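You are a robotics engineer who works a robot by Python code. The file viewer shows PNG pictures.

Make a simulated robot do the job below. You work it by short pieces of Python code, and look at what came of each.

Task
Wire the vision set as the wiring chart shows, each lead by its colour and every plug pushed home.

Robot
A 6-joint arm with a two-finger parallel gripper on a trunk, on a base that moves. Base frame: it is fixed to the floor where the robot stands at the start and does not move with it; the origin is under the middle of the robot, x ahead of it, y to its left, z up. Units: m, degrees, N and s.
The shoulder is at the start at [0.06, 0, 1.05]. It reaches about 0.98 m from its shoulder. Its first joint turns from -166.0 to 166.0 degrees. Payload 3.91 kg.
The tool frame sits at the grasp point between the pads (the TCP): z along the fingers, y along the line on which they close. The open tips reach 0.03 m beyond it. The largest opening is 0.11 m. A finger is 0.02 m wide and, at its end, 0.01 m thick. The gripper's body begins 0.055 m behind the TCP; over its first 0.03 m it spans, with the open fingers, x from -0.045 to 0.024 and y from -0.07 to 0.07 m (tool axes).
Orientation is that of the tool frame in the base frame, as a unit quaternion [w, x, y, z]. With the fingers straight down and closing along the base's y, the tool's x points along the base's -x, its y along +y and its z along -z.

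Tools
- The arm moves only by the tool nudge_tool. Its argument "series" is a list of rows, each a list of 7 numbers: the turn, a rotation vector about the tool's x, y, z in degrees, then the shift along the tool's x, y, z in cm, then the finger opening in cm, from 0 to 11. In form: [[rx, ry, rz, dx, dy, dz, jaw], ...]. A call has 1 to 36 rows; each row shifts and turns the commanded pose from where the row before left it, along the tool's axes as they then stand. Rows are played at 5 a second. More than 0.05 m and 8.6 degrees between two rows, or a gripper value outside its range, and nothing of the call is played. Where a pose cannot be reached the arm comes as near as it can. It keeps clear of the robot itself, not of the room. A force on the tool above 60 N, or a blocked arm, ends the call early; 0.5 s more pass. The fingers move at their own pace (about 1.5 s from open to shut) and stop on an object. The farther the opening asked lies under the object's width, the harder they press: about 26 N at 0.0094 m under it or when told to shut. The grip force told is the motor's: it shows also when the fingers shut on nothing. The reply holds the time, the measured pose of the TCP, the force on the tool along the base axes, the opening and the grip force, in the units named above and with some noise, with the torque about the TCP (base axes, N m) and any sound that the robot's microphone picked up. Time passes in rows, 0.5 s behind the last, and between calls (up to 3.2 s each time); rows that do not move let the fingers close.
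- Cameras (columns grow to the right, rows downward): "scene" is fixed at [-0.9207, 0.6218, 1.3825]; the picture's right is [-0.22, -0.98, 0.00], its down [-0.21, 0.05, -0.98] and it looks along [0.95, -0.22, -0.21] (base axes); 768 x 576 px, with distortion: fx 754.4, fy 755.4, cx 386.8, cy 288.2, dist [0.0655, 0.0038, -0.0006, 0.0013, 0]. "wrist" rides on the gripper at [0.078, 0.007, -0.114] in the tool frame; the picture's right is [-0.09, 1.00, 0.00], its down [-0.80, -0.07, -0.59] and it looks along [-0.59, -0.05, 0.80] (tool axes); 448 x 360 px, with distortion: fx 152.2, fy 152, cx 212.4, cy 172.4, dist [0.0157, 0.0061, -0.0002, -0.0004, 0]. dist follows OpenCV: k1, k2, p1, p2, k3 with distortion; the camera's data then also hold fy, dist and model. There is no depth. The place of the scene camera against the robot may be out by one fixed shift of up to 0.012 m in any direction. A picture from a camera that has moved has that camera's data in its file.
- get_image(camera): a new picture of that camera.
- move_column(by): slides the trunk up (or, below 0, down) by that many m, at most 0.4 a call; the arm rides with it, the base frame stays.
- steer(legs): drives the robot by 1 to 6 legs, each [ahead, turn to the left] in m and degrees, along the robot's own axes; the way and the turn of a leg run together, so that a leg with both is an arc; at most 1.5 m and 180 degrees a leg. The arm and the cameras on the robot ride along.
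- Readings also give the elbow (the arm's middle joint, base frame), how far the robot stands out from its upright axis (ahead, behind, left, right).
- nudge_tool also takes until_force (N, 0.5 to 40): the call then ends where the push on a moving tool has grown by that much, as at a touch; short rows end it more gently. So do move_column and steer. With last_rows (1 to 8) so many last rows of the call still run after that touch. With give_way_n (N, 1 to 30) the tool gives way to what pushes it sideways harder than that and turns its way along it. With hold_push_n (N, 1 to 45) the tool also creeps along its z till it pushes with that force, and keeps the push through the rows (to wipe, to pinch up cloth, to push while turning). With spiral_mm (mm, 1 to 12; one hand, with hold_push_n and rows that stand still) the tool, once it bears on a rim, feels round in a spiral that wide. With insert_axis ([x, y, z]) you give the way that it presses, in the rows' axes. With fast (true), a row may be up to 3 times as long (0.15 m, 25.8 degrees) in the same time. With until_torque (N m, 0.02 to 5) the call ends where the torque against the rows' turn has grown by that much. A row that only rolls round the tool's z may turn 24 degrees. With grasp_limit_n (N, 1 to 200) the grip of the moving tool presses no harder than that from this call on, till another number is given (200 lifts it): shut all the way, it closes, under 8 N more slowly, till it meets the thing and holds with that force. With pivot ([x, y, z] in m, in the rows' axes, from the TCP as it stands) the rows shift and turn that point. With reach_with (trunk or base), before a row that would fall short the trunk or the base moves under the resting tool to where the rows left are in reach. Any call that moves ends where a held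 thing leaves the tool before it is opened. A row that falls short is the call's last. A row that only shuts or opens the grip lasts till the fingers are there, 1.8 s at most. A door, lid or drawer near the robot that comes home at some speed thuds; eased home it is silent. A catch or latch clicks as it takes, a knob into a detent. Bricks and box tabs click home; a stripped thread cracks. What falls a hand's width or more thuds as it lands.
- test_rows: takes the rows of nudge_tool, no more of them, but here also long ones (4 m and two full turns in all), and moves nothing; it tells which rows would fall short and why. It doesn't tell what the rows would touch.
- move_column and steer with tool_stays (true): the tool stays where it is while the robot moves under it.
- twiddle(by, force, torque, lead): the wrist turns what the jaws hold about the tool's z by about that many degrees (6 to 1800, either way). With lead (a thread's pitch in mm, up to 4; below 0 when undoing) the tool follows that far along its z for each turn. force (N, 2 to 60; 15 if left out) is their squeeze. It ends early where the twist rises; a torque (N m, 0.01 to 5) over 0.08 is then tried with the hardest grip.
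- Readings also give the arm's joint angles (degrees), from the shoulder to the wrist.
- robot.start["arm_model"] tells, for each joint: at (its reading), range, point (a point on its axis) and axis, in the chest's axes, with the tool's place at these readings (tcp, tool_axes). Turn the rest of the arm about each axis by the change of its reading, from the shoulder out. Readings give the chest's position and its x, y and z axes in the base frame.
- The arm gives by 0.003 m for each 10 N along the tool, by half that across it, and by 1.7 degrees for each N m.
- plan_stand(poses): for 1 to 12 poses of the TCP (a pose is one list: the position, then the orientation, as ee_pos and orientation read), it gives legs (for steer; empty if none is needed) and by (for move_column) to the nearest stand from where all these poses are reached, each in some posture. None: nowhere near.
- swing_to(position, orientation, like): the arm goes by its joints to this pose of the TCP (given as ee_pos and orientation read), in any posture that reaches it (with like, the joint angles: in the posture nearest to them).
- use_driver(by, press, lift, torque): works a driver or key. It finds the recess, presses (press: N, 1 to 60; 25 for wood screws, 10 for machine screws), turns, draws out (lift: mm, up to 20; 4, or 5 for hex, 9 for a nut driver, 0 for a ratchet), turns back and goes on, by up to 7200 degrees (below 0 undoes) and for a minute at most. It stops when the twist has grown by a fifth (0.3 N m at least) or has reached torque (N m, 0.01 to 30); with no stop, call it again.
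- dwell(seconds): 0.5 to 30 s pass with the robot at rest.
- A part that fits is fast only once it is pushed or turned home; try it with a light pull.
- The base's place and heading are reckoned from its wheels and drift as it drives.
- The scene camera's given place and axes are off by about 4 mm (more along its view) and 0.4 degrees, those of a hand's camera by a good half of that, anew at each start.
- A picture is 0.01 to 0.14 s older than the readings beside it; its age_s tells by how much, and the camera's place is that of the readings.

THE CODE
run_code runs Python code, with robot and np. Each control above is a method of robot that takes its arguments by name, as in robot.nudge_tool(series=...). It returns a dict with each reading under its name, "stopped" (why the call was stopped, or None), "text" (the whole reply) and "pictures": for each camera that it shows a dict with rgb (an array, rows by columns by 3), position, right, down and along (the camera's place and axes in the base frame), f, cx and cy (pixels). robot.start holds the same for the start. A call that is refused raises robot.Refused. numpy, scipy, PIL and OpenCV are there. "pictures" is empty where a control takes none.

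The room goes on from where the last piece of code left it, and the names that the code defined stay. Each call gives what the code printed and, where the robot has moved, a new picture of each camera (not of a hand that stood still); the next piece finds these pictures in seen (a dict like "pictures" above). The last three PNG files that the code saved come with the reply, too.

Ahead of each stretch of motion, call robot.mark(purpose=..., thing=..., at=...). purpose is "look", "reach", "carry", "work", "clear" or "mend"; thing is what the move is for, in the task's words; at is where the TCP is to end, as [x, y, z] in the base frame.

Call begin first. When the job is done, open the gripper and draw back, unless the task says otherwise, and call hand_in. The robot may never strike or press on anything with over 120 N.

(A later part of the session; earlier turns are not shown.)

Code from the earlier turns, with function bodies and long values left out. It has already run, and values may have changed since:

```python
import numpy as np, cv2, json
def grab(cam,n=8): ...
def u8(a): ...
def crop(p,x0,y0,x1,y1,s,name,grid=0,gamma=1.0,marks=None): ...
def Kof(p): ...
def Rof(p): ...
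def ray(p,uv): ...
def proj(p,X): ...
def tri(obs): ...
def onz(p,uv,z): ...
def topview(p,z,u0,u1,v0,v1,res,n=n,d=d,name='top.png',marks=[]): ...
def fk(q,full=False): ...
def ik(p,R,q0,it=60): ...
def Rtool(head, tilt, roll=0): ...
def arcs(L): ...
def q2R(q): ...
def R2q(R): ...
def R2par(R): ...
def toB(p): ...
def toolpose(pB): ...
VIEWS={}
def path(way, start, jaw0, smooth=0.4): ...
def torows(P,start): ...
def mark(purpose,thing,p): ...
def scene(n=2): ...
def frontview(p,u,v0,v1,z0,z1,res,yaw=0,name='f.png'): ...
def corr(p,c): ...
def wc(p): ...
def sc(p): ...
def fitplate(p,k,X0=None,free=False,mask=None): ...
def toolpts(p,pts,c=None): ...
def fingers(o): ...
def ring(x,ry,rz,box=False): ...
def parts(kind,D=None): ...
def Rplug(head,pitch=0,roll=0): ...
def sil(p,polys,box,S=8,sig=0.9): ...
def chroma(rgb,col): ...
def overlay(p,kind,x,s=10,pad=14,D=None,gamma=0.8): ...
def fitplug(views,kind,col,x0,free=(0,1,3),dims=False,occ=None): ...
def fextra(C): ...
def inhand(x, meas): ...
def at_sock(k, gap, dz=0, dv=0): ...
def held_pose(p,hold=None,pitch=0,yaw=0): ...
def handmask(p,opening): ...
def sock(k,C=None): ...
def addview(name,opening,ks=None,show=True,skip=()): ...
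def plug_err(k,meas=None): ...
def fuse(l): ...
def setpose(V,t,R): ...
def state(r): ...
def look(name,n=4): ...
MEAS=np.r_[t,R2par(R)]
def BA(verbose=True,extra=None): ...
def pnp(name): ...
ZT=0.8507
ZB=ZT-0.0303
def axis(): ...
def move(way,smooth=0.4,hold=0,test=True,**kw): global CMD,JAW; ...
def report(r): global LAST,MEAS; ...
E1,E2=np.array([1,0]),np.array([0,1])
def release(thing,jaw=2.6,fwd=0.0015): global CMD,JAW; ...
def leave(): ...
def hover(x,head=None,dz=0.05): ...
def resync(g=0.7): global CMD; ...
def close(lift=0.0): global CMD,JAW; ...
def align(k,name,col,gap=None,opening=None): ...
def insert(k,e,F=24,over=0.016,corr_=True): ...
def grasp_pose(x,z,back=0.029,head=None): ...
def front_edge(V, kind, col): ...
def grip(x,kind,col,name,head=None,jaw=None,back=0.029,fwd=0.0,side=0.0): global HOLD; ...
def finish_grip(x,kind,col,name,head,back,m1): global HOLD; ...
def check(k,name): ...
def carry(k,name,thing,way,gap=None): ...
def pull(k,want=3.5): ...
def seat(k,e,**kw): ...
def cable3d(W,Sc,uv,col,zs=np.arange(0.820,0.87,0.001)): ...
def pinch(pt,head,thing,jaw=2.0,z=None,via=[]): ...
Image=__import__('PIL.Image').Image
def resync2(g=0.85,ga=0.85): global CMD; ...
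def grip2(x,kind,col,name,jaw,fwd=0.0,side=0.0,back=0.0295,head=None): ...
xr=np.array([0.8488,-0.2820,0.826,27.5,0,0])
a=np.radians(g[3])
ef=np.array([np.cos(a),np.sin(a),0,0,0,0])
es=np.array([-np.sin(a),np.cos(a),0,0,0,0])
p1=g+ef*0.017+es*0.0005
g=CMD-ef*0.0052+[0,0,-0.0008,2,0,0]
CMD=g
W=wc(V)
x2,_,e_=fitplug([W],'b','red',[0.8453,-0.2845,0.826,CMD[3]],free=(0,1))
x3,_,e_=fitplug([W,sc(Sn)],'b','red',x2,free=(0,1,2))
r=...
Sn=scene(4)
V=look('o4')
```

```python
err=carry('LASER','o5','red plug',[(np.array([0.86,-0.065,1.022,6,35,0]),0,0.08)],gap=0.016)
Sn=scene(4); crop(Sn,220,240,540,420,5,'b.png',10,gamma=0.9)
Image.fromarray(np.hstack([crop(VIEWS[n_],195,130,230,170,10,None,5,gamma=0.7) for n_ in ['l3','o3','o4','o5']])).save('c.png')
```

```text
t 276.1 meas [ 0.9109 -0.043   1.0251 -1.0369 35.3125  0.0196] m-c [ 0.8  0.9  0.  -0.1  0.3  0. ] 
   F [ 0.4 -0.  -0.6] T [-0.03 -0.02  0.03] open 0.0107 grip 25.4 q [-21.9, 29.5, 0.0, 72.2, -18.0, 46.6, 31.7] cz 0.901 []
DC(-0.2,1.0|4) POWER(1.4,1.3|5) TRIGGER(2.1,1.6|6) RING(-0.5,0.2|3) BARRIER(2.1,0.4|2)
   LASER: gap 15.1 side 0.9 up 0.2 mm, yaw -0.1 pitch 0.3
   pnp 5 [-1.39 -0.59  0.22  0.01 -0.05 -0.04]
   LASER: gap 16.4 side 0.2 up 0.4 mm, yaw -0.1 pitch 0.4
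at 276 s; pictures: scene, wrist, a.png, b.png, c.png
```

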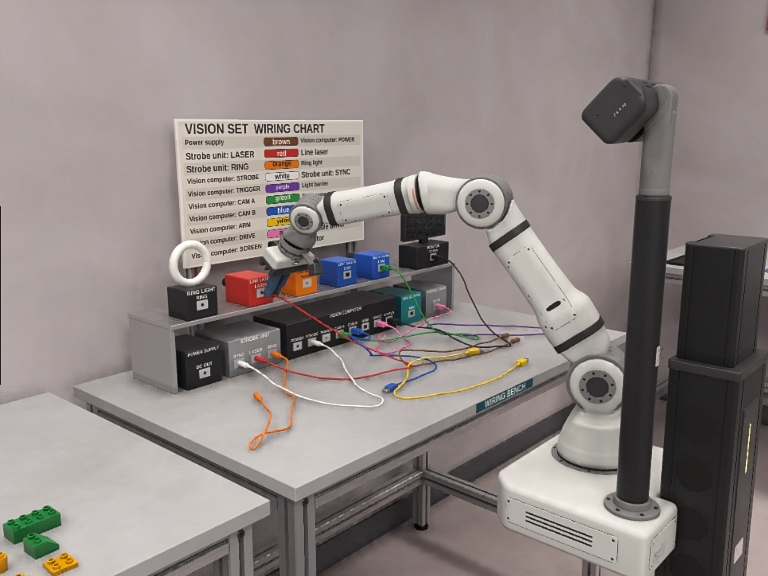

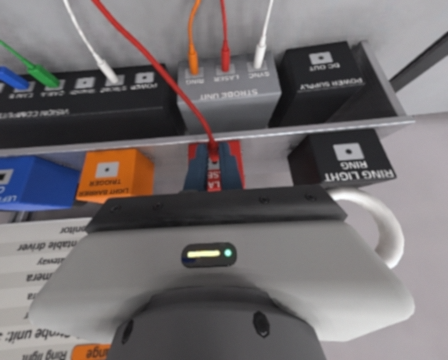

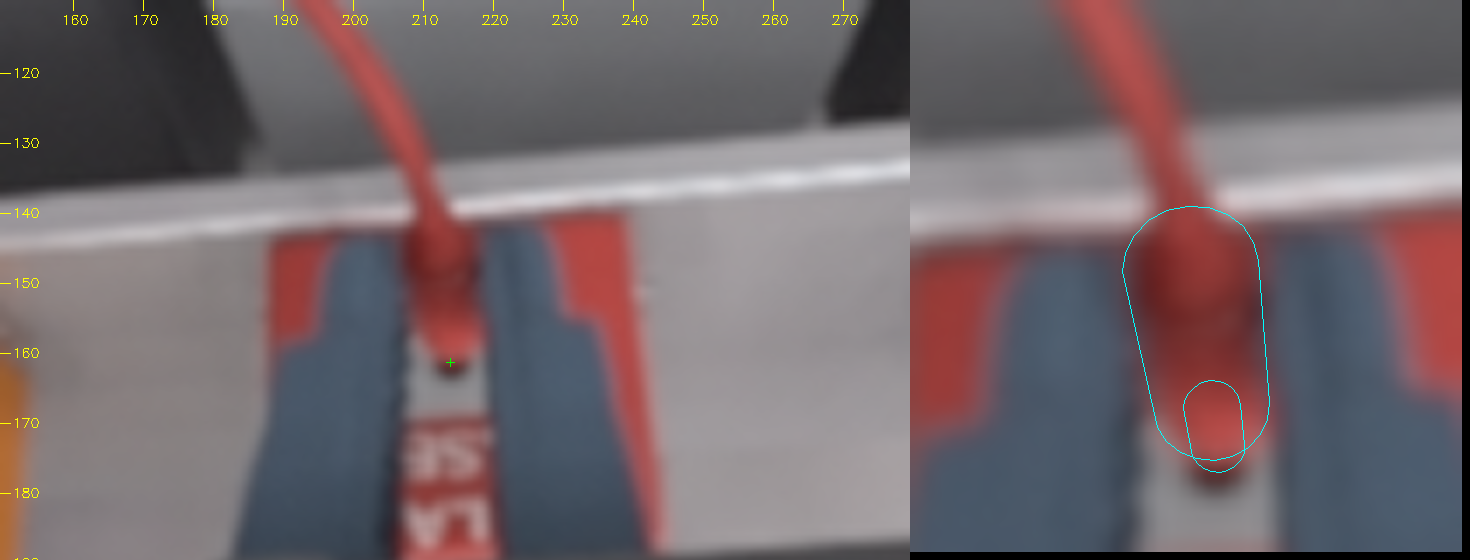

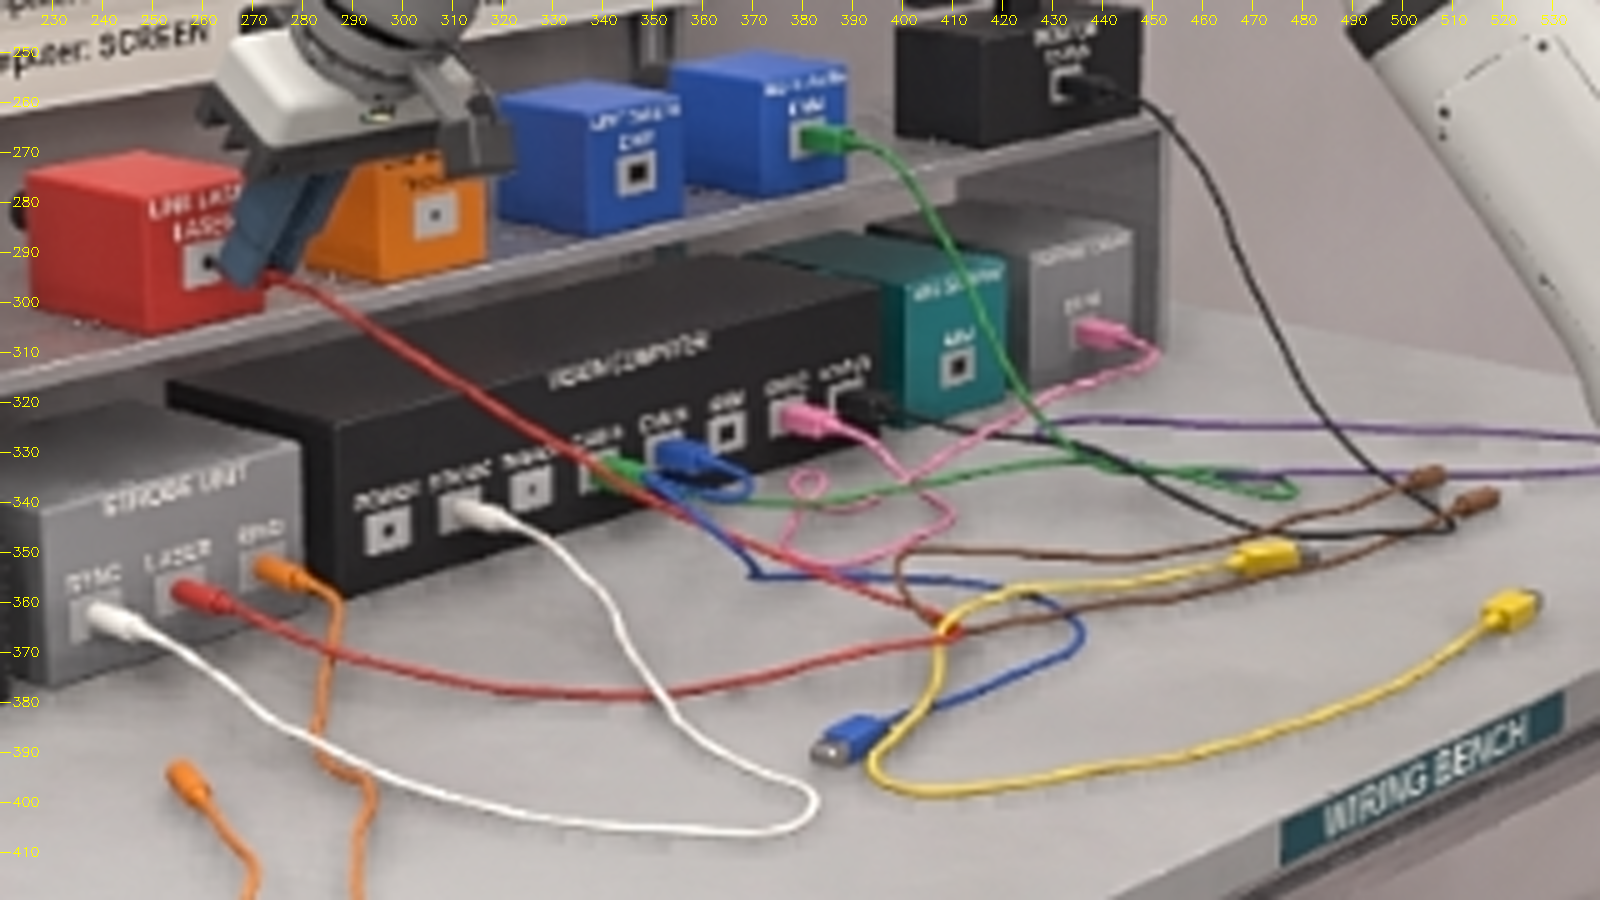

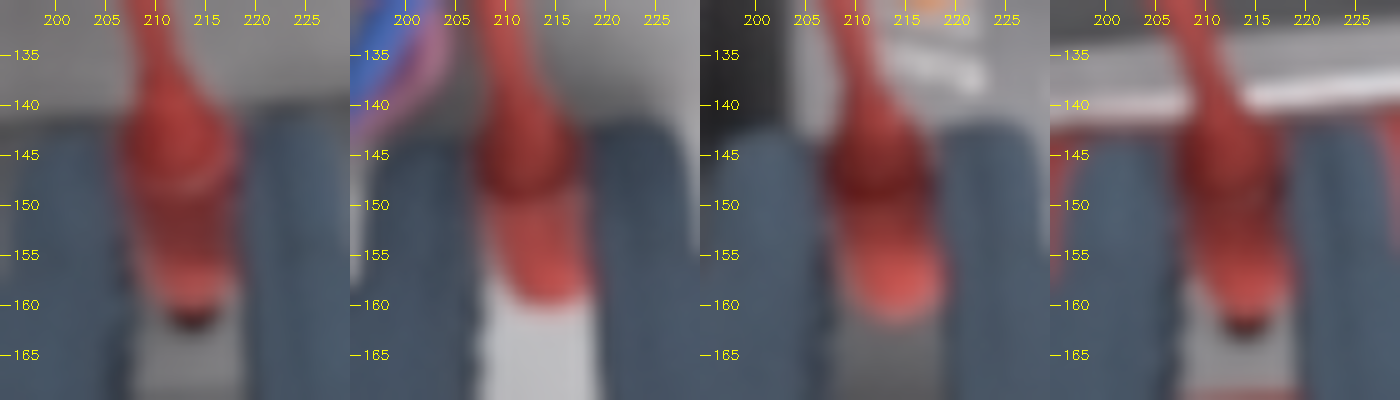

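```python
ok=seat('LASER',err+[0,0.5,0.1]); print(ok)
Sn=scene(8); topview(sc(Sn),ZB+0.005,0.42,1.0,-0.88,0.33,0.0007,n=E1,d=E2,name='b.png'); crop(Sn,330,315,540,410,8,'a.png',10,gamma=0.9)
```

```text
t 279.7 meas [ 0.9269 -0.0447  1.0258 -1.0078 33.9721 -0.0501] m-c [ 0.   0.2  1.2 -0.  -1.  -0.1] 
   F [-6.5  1.6  1.2] T [-0.    0.14  0.07] open 0.0104 grip 25.8 q [-21.1, 32.5, 0.0, 66.9, -16.1, 49.7, 29.2] cz 0.9011 ['heard: snap', 'stopped in row 15: the force on the tool changed by as much as was asked; the commanded pose now lies on the r']
   heard: snap
   LASER: gap -0.4 side -0.6 up 0.0 mm, yaw -0.0 pitch -1.0
t 280.8 meas [ 0.9255 -0.0447  1.0258 -0.7916 35.2535  0.0453] m-c [3.4 0.1 1.2 0.2 0.3 0. ] 
   F [4.1 1.6 0.2] T [-0.   -0.11  0.07] open 0.0104 grip 25.7 q [-21.2, 31.6, 0.0, 68.7, -17.0, 47.7, 30.0] cz 0.9018 ['mean force: [2.91, 3.99, 0.22]']
   LASER: gap 0.4 side -0.5 up 0.8 mm, yaw 0.2 pitch 0.3
   PULL 4.7 N
True
at 281 s; pictures: scene, wrist, b.png, a.png
```

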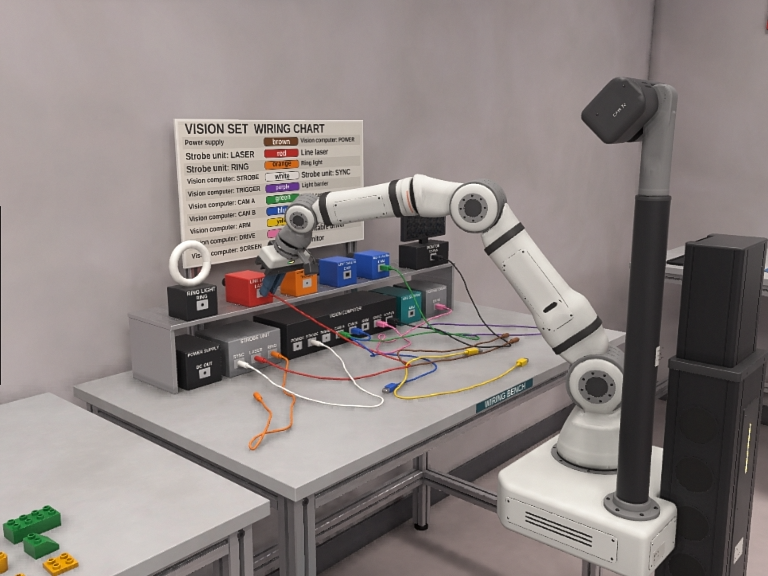

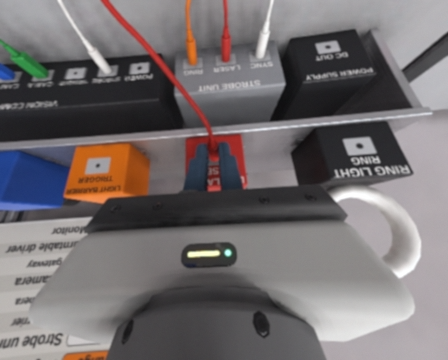

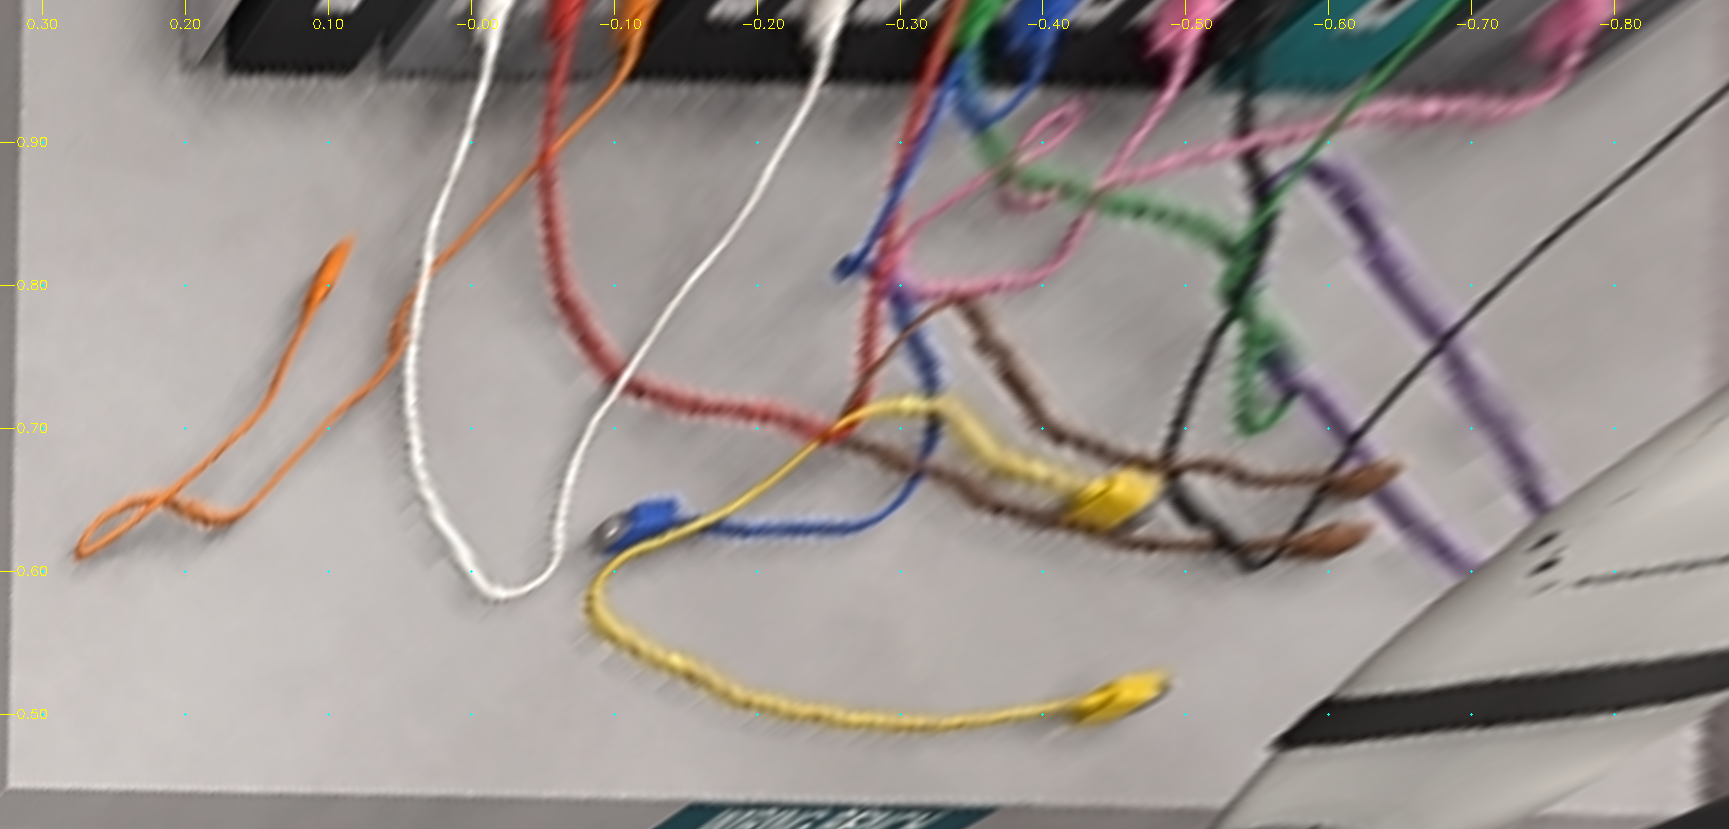

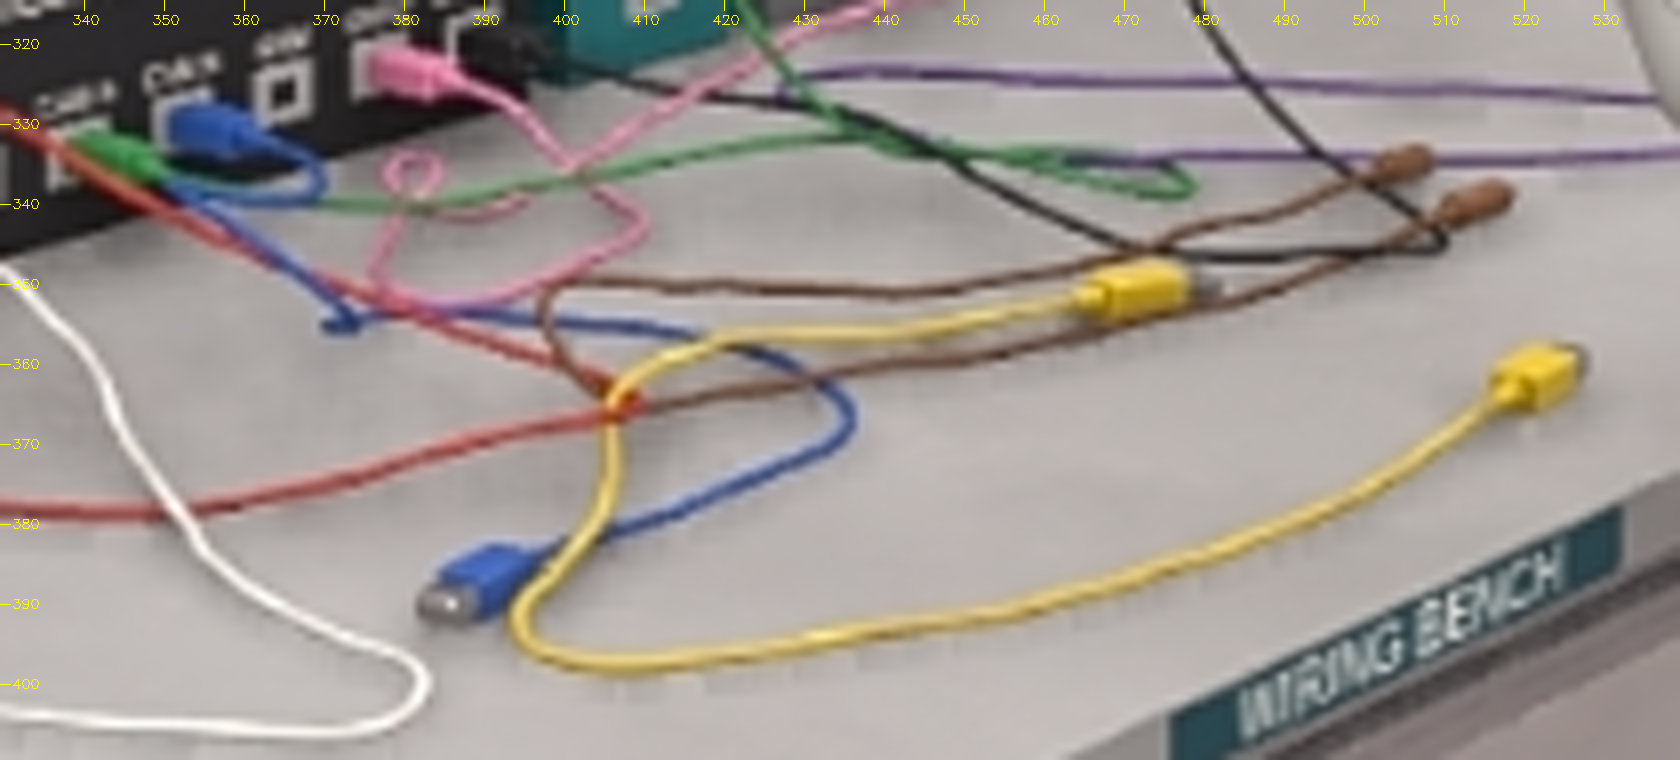

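```python
xa,_,e_=fitplug([sc(Sn)],'b','brown',[0.665,-0.64,ZB+0.0056,-80],free=(0,1,3)); print(xa,e_)
xn,_,e_=fitplug([sc(Sn)],'b','brown',[0.622,-0.62,ZB+0.0056,-80],free=(0,1,3)); print(xn,e_)
Image.fromarray(np.hstack([overlay(sc(Sn),'b',xa),overlay(sc(Sn),'b',xn)])).save('b.png')
release('red plug',jaw=2.4,fwd=0.002); resync2(0.6,0.3)
h=np.array([0.648,-0.595,0.915,-82,35,0]); mark('reach','brown plug',h)
r=move([leave(),(np.array([0.76,-0.22,1.06,-25,35,0]),2.4,0.16),(np.array([0.665,-0.48,0.99,-70,35,0]),2.4,0.16),(h,2.4,0.09)])
V=look('p1'); Sn=scene(6)
crop(V,120,30,320,170,7,'a.png',10,gamma=0.8); crop(Sn,450,310,540,370,14,'c.png',10,gamma=0.8)
```

```text
[  0.6637  -0.6353   0.826  -89.3506   0.       0.    ] 0.08704831374769885
[  0.6199  -0.611    0.826  -91.2252   0.       0.    ] 0.06188801879182556
t 281.7 meas [ 0.9259 -0.0447  1.0254 -0.791  35.253   0.0449] m-c [1.8 0.2 0.8 0.2 0.3 0. ] 
   F [-0.8 -0.2 -0.2] T [ 0.   -0.01 -0.01] open 0.0244 grip 0.0 q [-21.2, 31.7, 0.0, 68.6, -17.0, 47.7, 30.0] cz 0.9018 []
t 288.0 meas [  0.6482  -0.5939   0.9165 -82.2294  34.78    -0.0892] m-c [ 0.2  1.1  1.5 -0.2 -0.2 -0.1] 
   F [ 0.3 -0.6  0.1] T [-0.01 -0.02 -0.03] open 0.0244 grip 0.1 q [28.2, 14.0, 0.0, 113.5, -45.9, 40.1, 86.9] cz 0.9018 []
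at 288 s; pictures: scene, wrist, b.png, a.png, c.png
```

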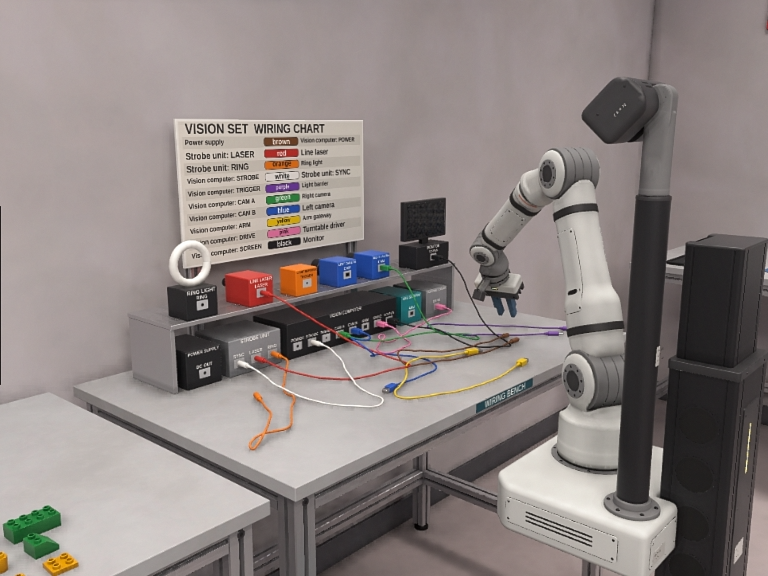

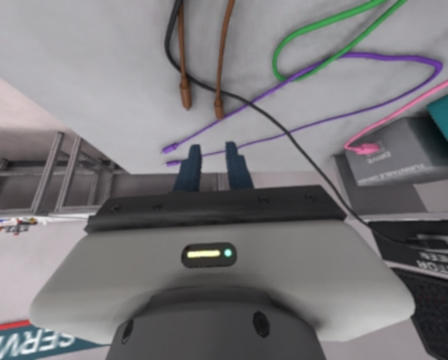

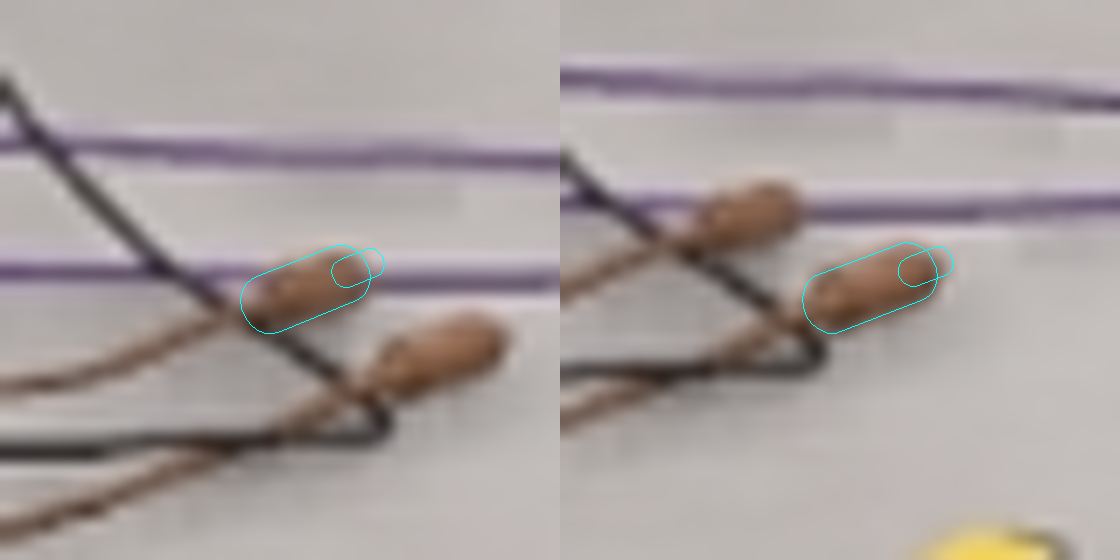

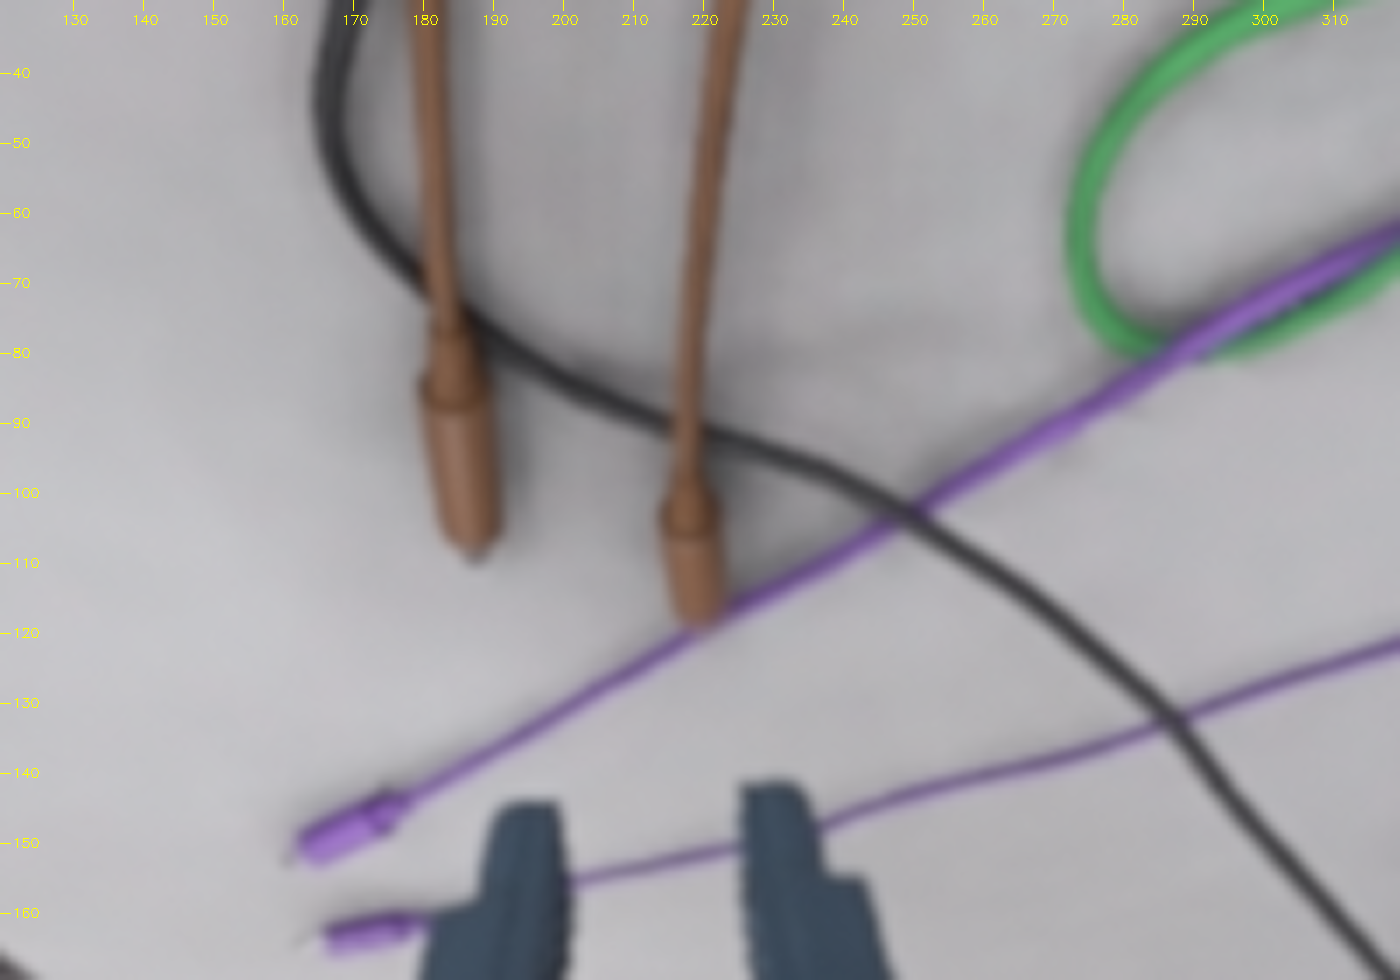

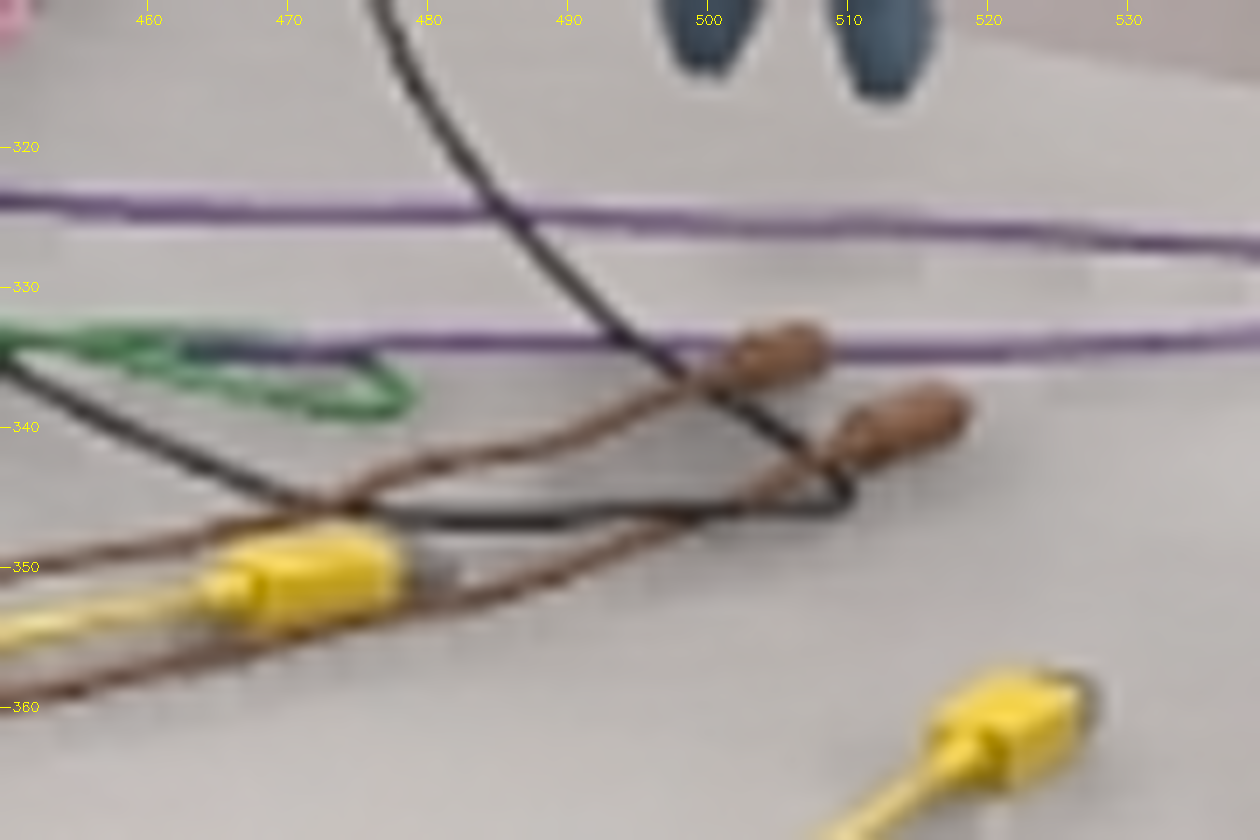

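```python
W=wc(V); S=sc(Sn)
xa,_,e_=fitplug([W,S],'b','brown',[0.662,-0.635,ZB+0.006,-88,-10],free=(0,1,2,3,4)); print(xa,e_)
xn,_,e_=fitplug([W,S],'b','brown',[0.62,-0.611,ZB+0.0056,-88],free=(0,1,2,3,4)); print(xn,e_)
Image.fromarray(np.vstack([np.hstack([overlay(W,'b',xa),overlay(S,'b',xa)]),np.hstack([overlay(W,'b',xn),overlay(S,'b',xn)])])).save('b.png')
Sn=scene(16)
a1=crop(V,150,0,250,60,8,None,10,gamma=0.7); a2=crop(Sn,480,335,520,359,20,None,5,gamma=0.7)
Image.fromarray(np.hstack([a1,a2])).save('a.png')
topview(W,ZB+0.003,0.50,0.92,-0.85,-0.48,0.0004,n=E1,d=E2,name='c.png')
```

```text
[  0.6639  -0.6356   0.8254 -81.6277  -3.9939   0.    ] 0.05563757851359568
[  0.6225  -0.6139   0.8274 -90.1035   7.4466   0.    ] 0.03929681539248526
at 288 s; pictures: b.png, a.png, c.png
```

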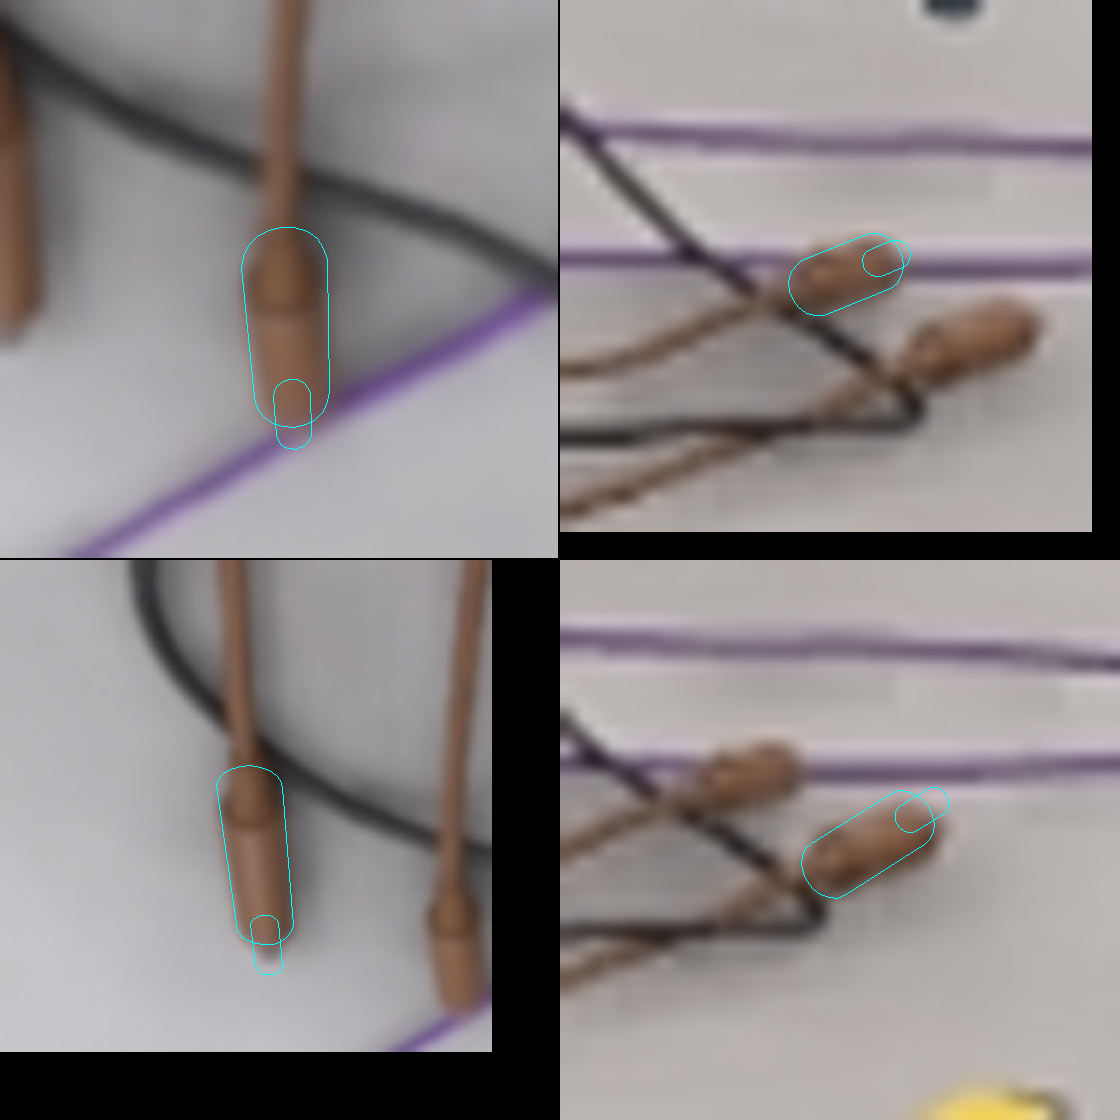

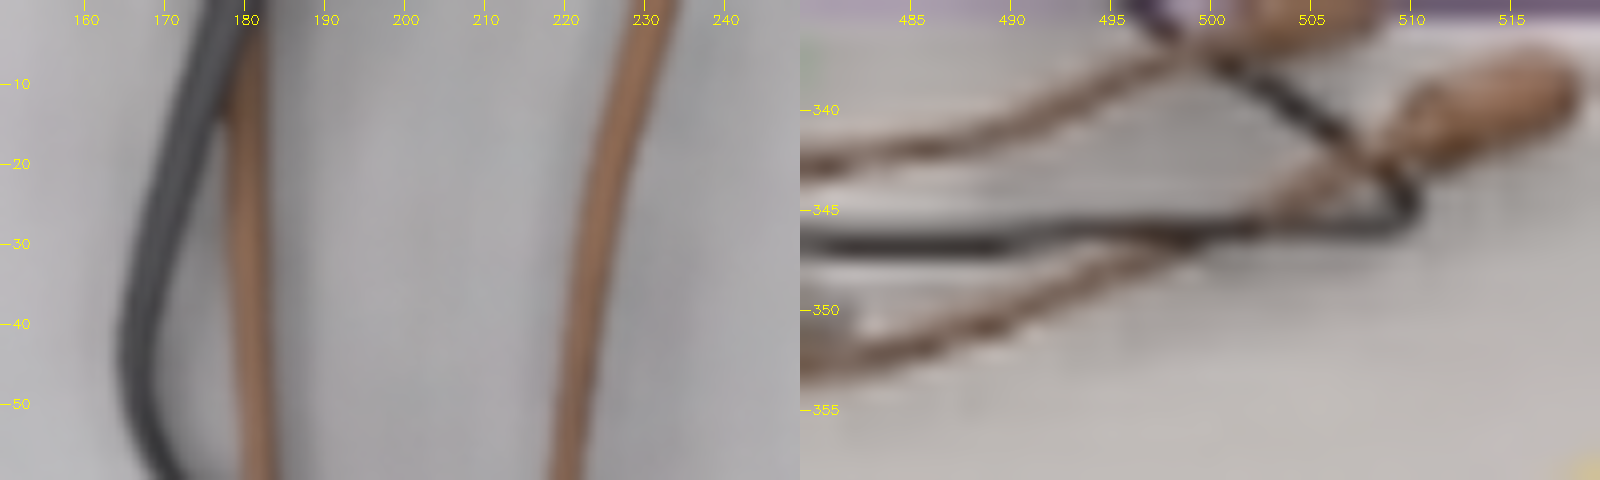

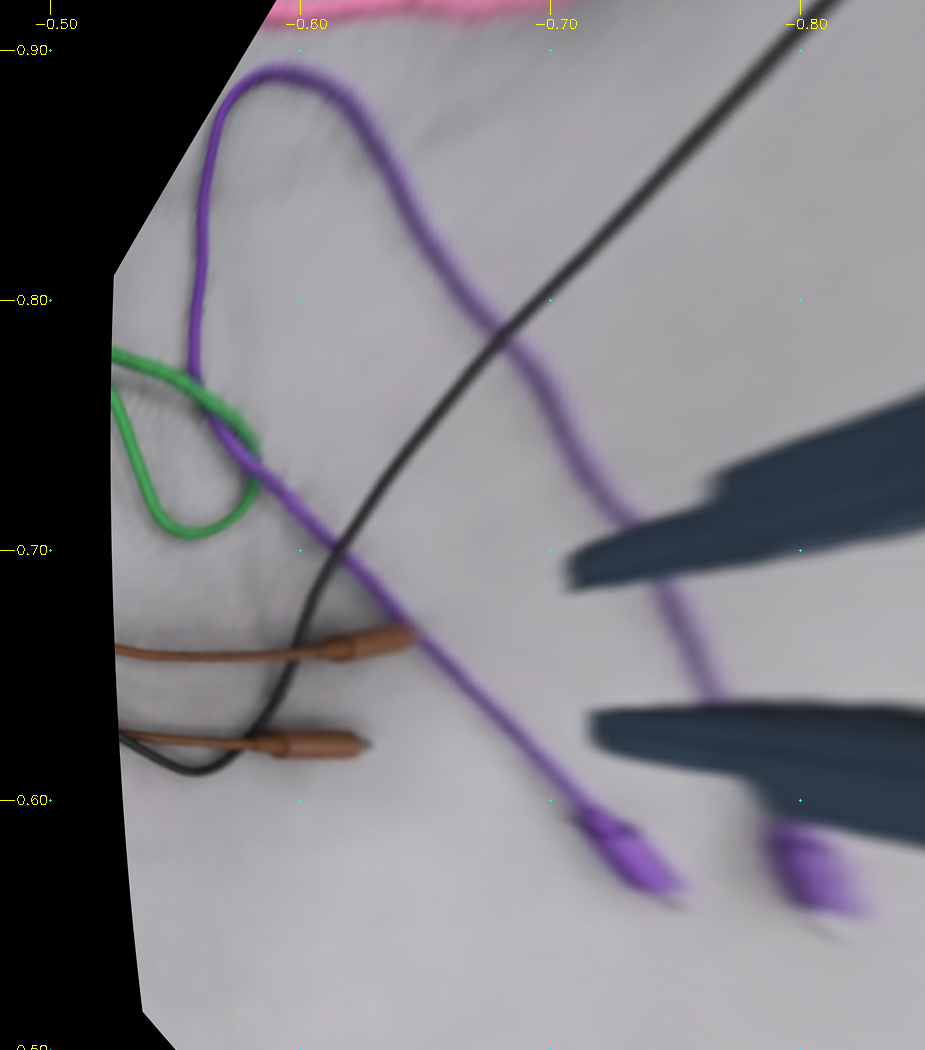

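```python
def tri(A,a,B,b):
    p0=onz(A,a,0.80);p1=onz(A,a,0.90);q0=onz(B,b,0.80);q1=onz(B,b,0.90)
    d1=p1-p0;d2=q1-q0; t=np.linalg.lstsq(np.c_[d1,-d2],q0-p0,rcond=None)[0]
    P=p0+d1*t[0];Q=q0+d2*t[1]; return (P*2+Q)/3,np.linalg.norm(P-Q)
S=sc(Sn)
for a_,b_ in [((217.7,91),(499.3,337.3)),((218,103),(502.3,335.7)),((219.3,115),(507,334)),((183.5,73),(508,342.5)),((184.7,84),(511.5,340.8)),((187,103.5),(516.5,338.8))]:
    print(tri(W,a_,S,b_))
xa=np.array([0.6637,-0.6356,0.8262,-82,-6,0]); resync2(0.85,0.7)
g=grasp_pose(xa,ZT+0.0018,0.0295); mark('reach','brown plug',g); a=np.radians(g[3]); ef=np.array([np.cos(a),np.sin(a),0,0,0,0])
r=move([(g+ef*0.004+[0,0,0.018,0,0,0],2.2,0.07),(g,2.2,0.025)],smooth=0.2); m1=MEAS.copy()
V=look('p2'); Sn=scene(6); W=wc(V); S=sc(Sn)
x2,_,e_=fitplug([W,wc(VIEWS['p1'])],'b','brown',xa,free=(0,1,2,3,4)); print(x2,e_,inhand(x2,MEAS))
Image.fromarray(np.hstack([overlay(W,'b',xa),overlay(S,'b',xa),crop(V,152,80,272,200,4.67,None,gamma=0.7)[:560]])).save('a.png')
```

```text
(array([ 0.6585, -0.5922,  0.8283]), np.float64(0.0031125513695222195))
(array([ 0.6603, -0.609 ,  0.8286]), np.float64(0.002620418396985112))
(array([ 0.664 , -0.6344,  0.826 ]), np.float64(0.0008843943354094655))
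(array([ 0.6234, -0.5765,  0.824 ]), np.float64(0.001632140261221098))
(array([ 0.6226, -0.5889,  0.8249]), np.float64(0.0013851864942124295))
(array([ 0.6228, -0.6153,  0.8249]), np.float64(7.284849100063486e-06))
t 290.3 meas [  0.6591  -0.6082   0.8523 -81.7563  35.1738   0.1284] m-c [-0.5 -1.9 -0.2  0.2  0.2  0.1] 
   F [-0.   0.3 -0.2] T [0.03 0.03 0.01] open 0.0224 grip 0.0 q [29.2, 21.3, 0.0, 114.9, -55.6, 33.6, 97.6] cz 0.9018 []
[  0.6609  -0.6357   0.825  -86.6553  -1.3566   0.    ] 0.06676202425246174 [0.0274 0.0273]
at 290 s; pictures: scene, wrist, a.png
```

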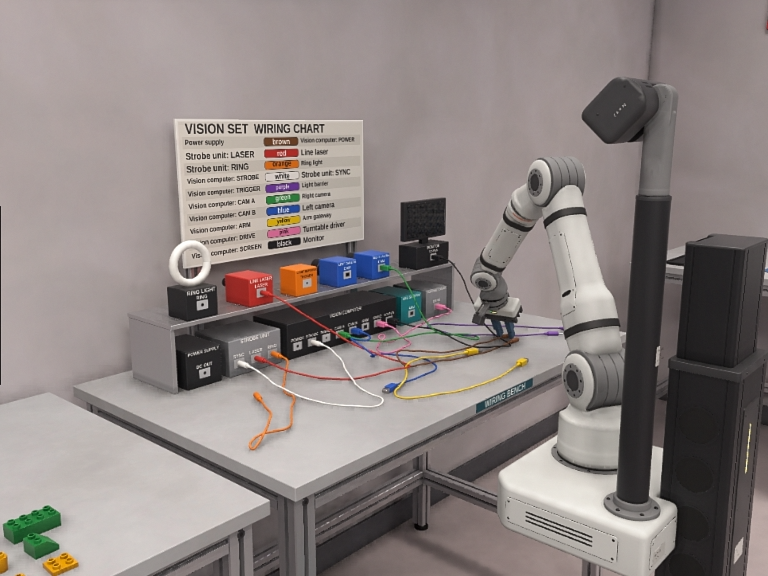

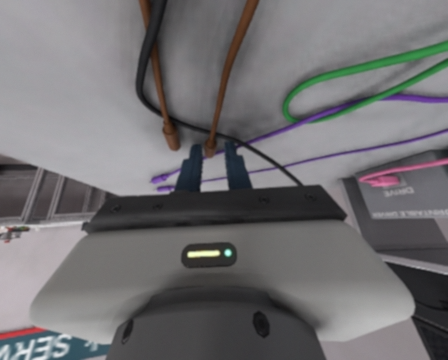

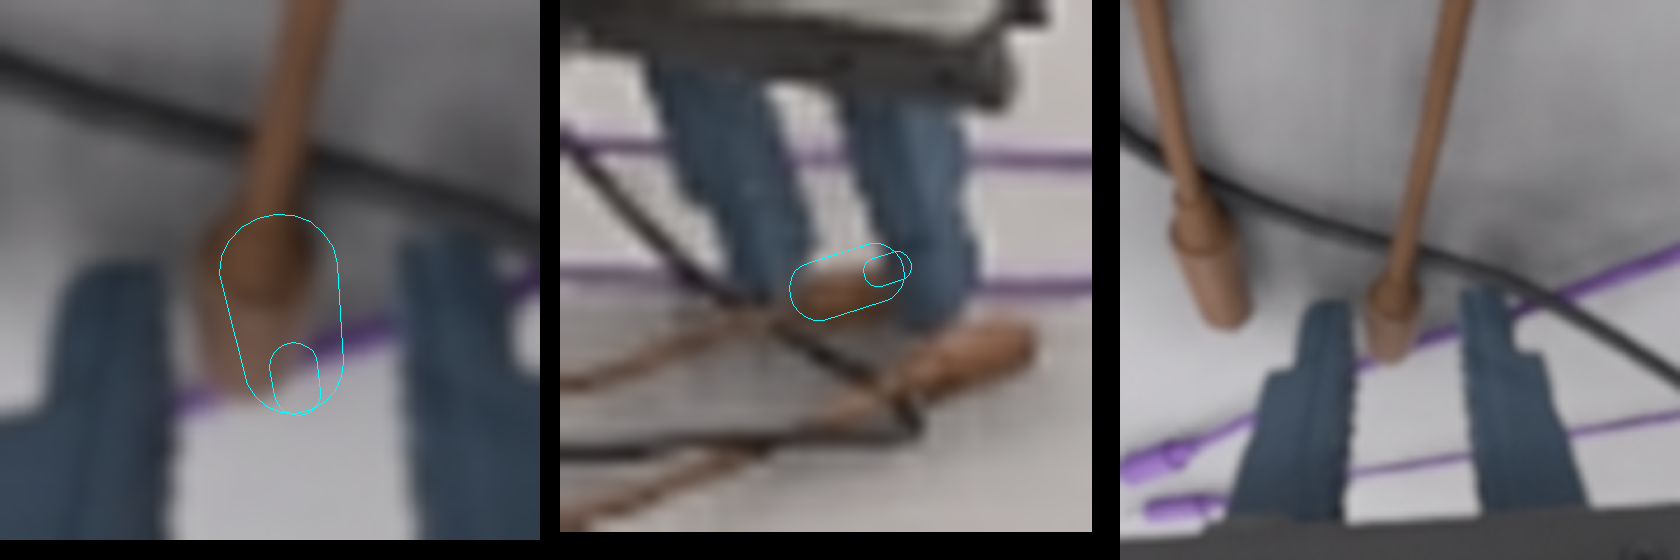

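```python
es=np.array([-np.sin(a),np.cos(a),0,0,0,0])
g=CMD-ef*0.0012-es*0.001+[0,0,0,-4,-4,0]
r=robot.nudge_tool(series=torows([np.r_[(g+CMD)/2,2.2],np.r_[g,2.2],np.r_[g,0]],CMD)); CMD=g; JAW=0; report(r)
V=look('p3'); W=wc(V); Sn=scene(4); HOLD=np.array([0.0288,0.0248])
Image.fromarray(np.hstack([overlay(wc(V),'b',held_pose(V)),overlay(sc(Sn),'b',held_pose(V)),crop(V,152,80,272,200,4.67,None,gamma=0.7)[:560]])).save('a.png')
Image.fromarray(np.hstack([crop(VIEWS[n_],195,130,230,170,12,None,5,gamma=0.6) for n_ in ['l2','o3','p3']])).save('b.png')
```

```text
t 291.6 meas [  0.659   -0.6076   0.8517 -85.6782  31.0953  -0.0338] m-c [ 0.5 -2.2 -0.8  0.3  0.1 -0. ] 
   F [0.9 0.7 0.2] T [ 0.02  0.01 -0.02] open 0.0105 grip 26.0 q [29.7, 22.1, 0.0, 112.1, -46.1, 36.6, 91.7] cz 0.9018 []
at 292 s; pictures: scene, wrist, a.png, b.png
```

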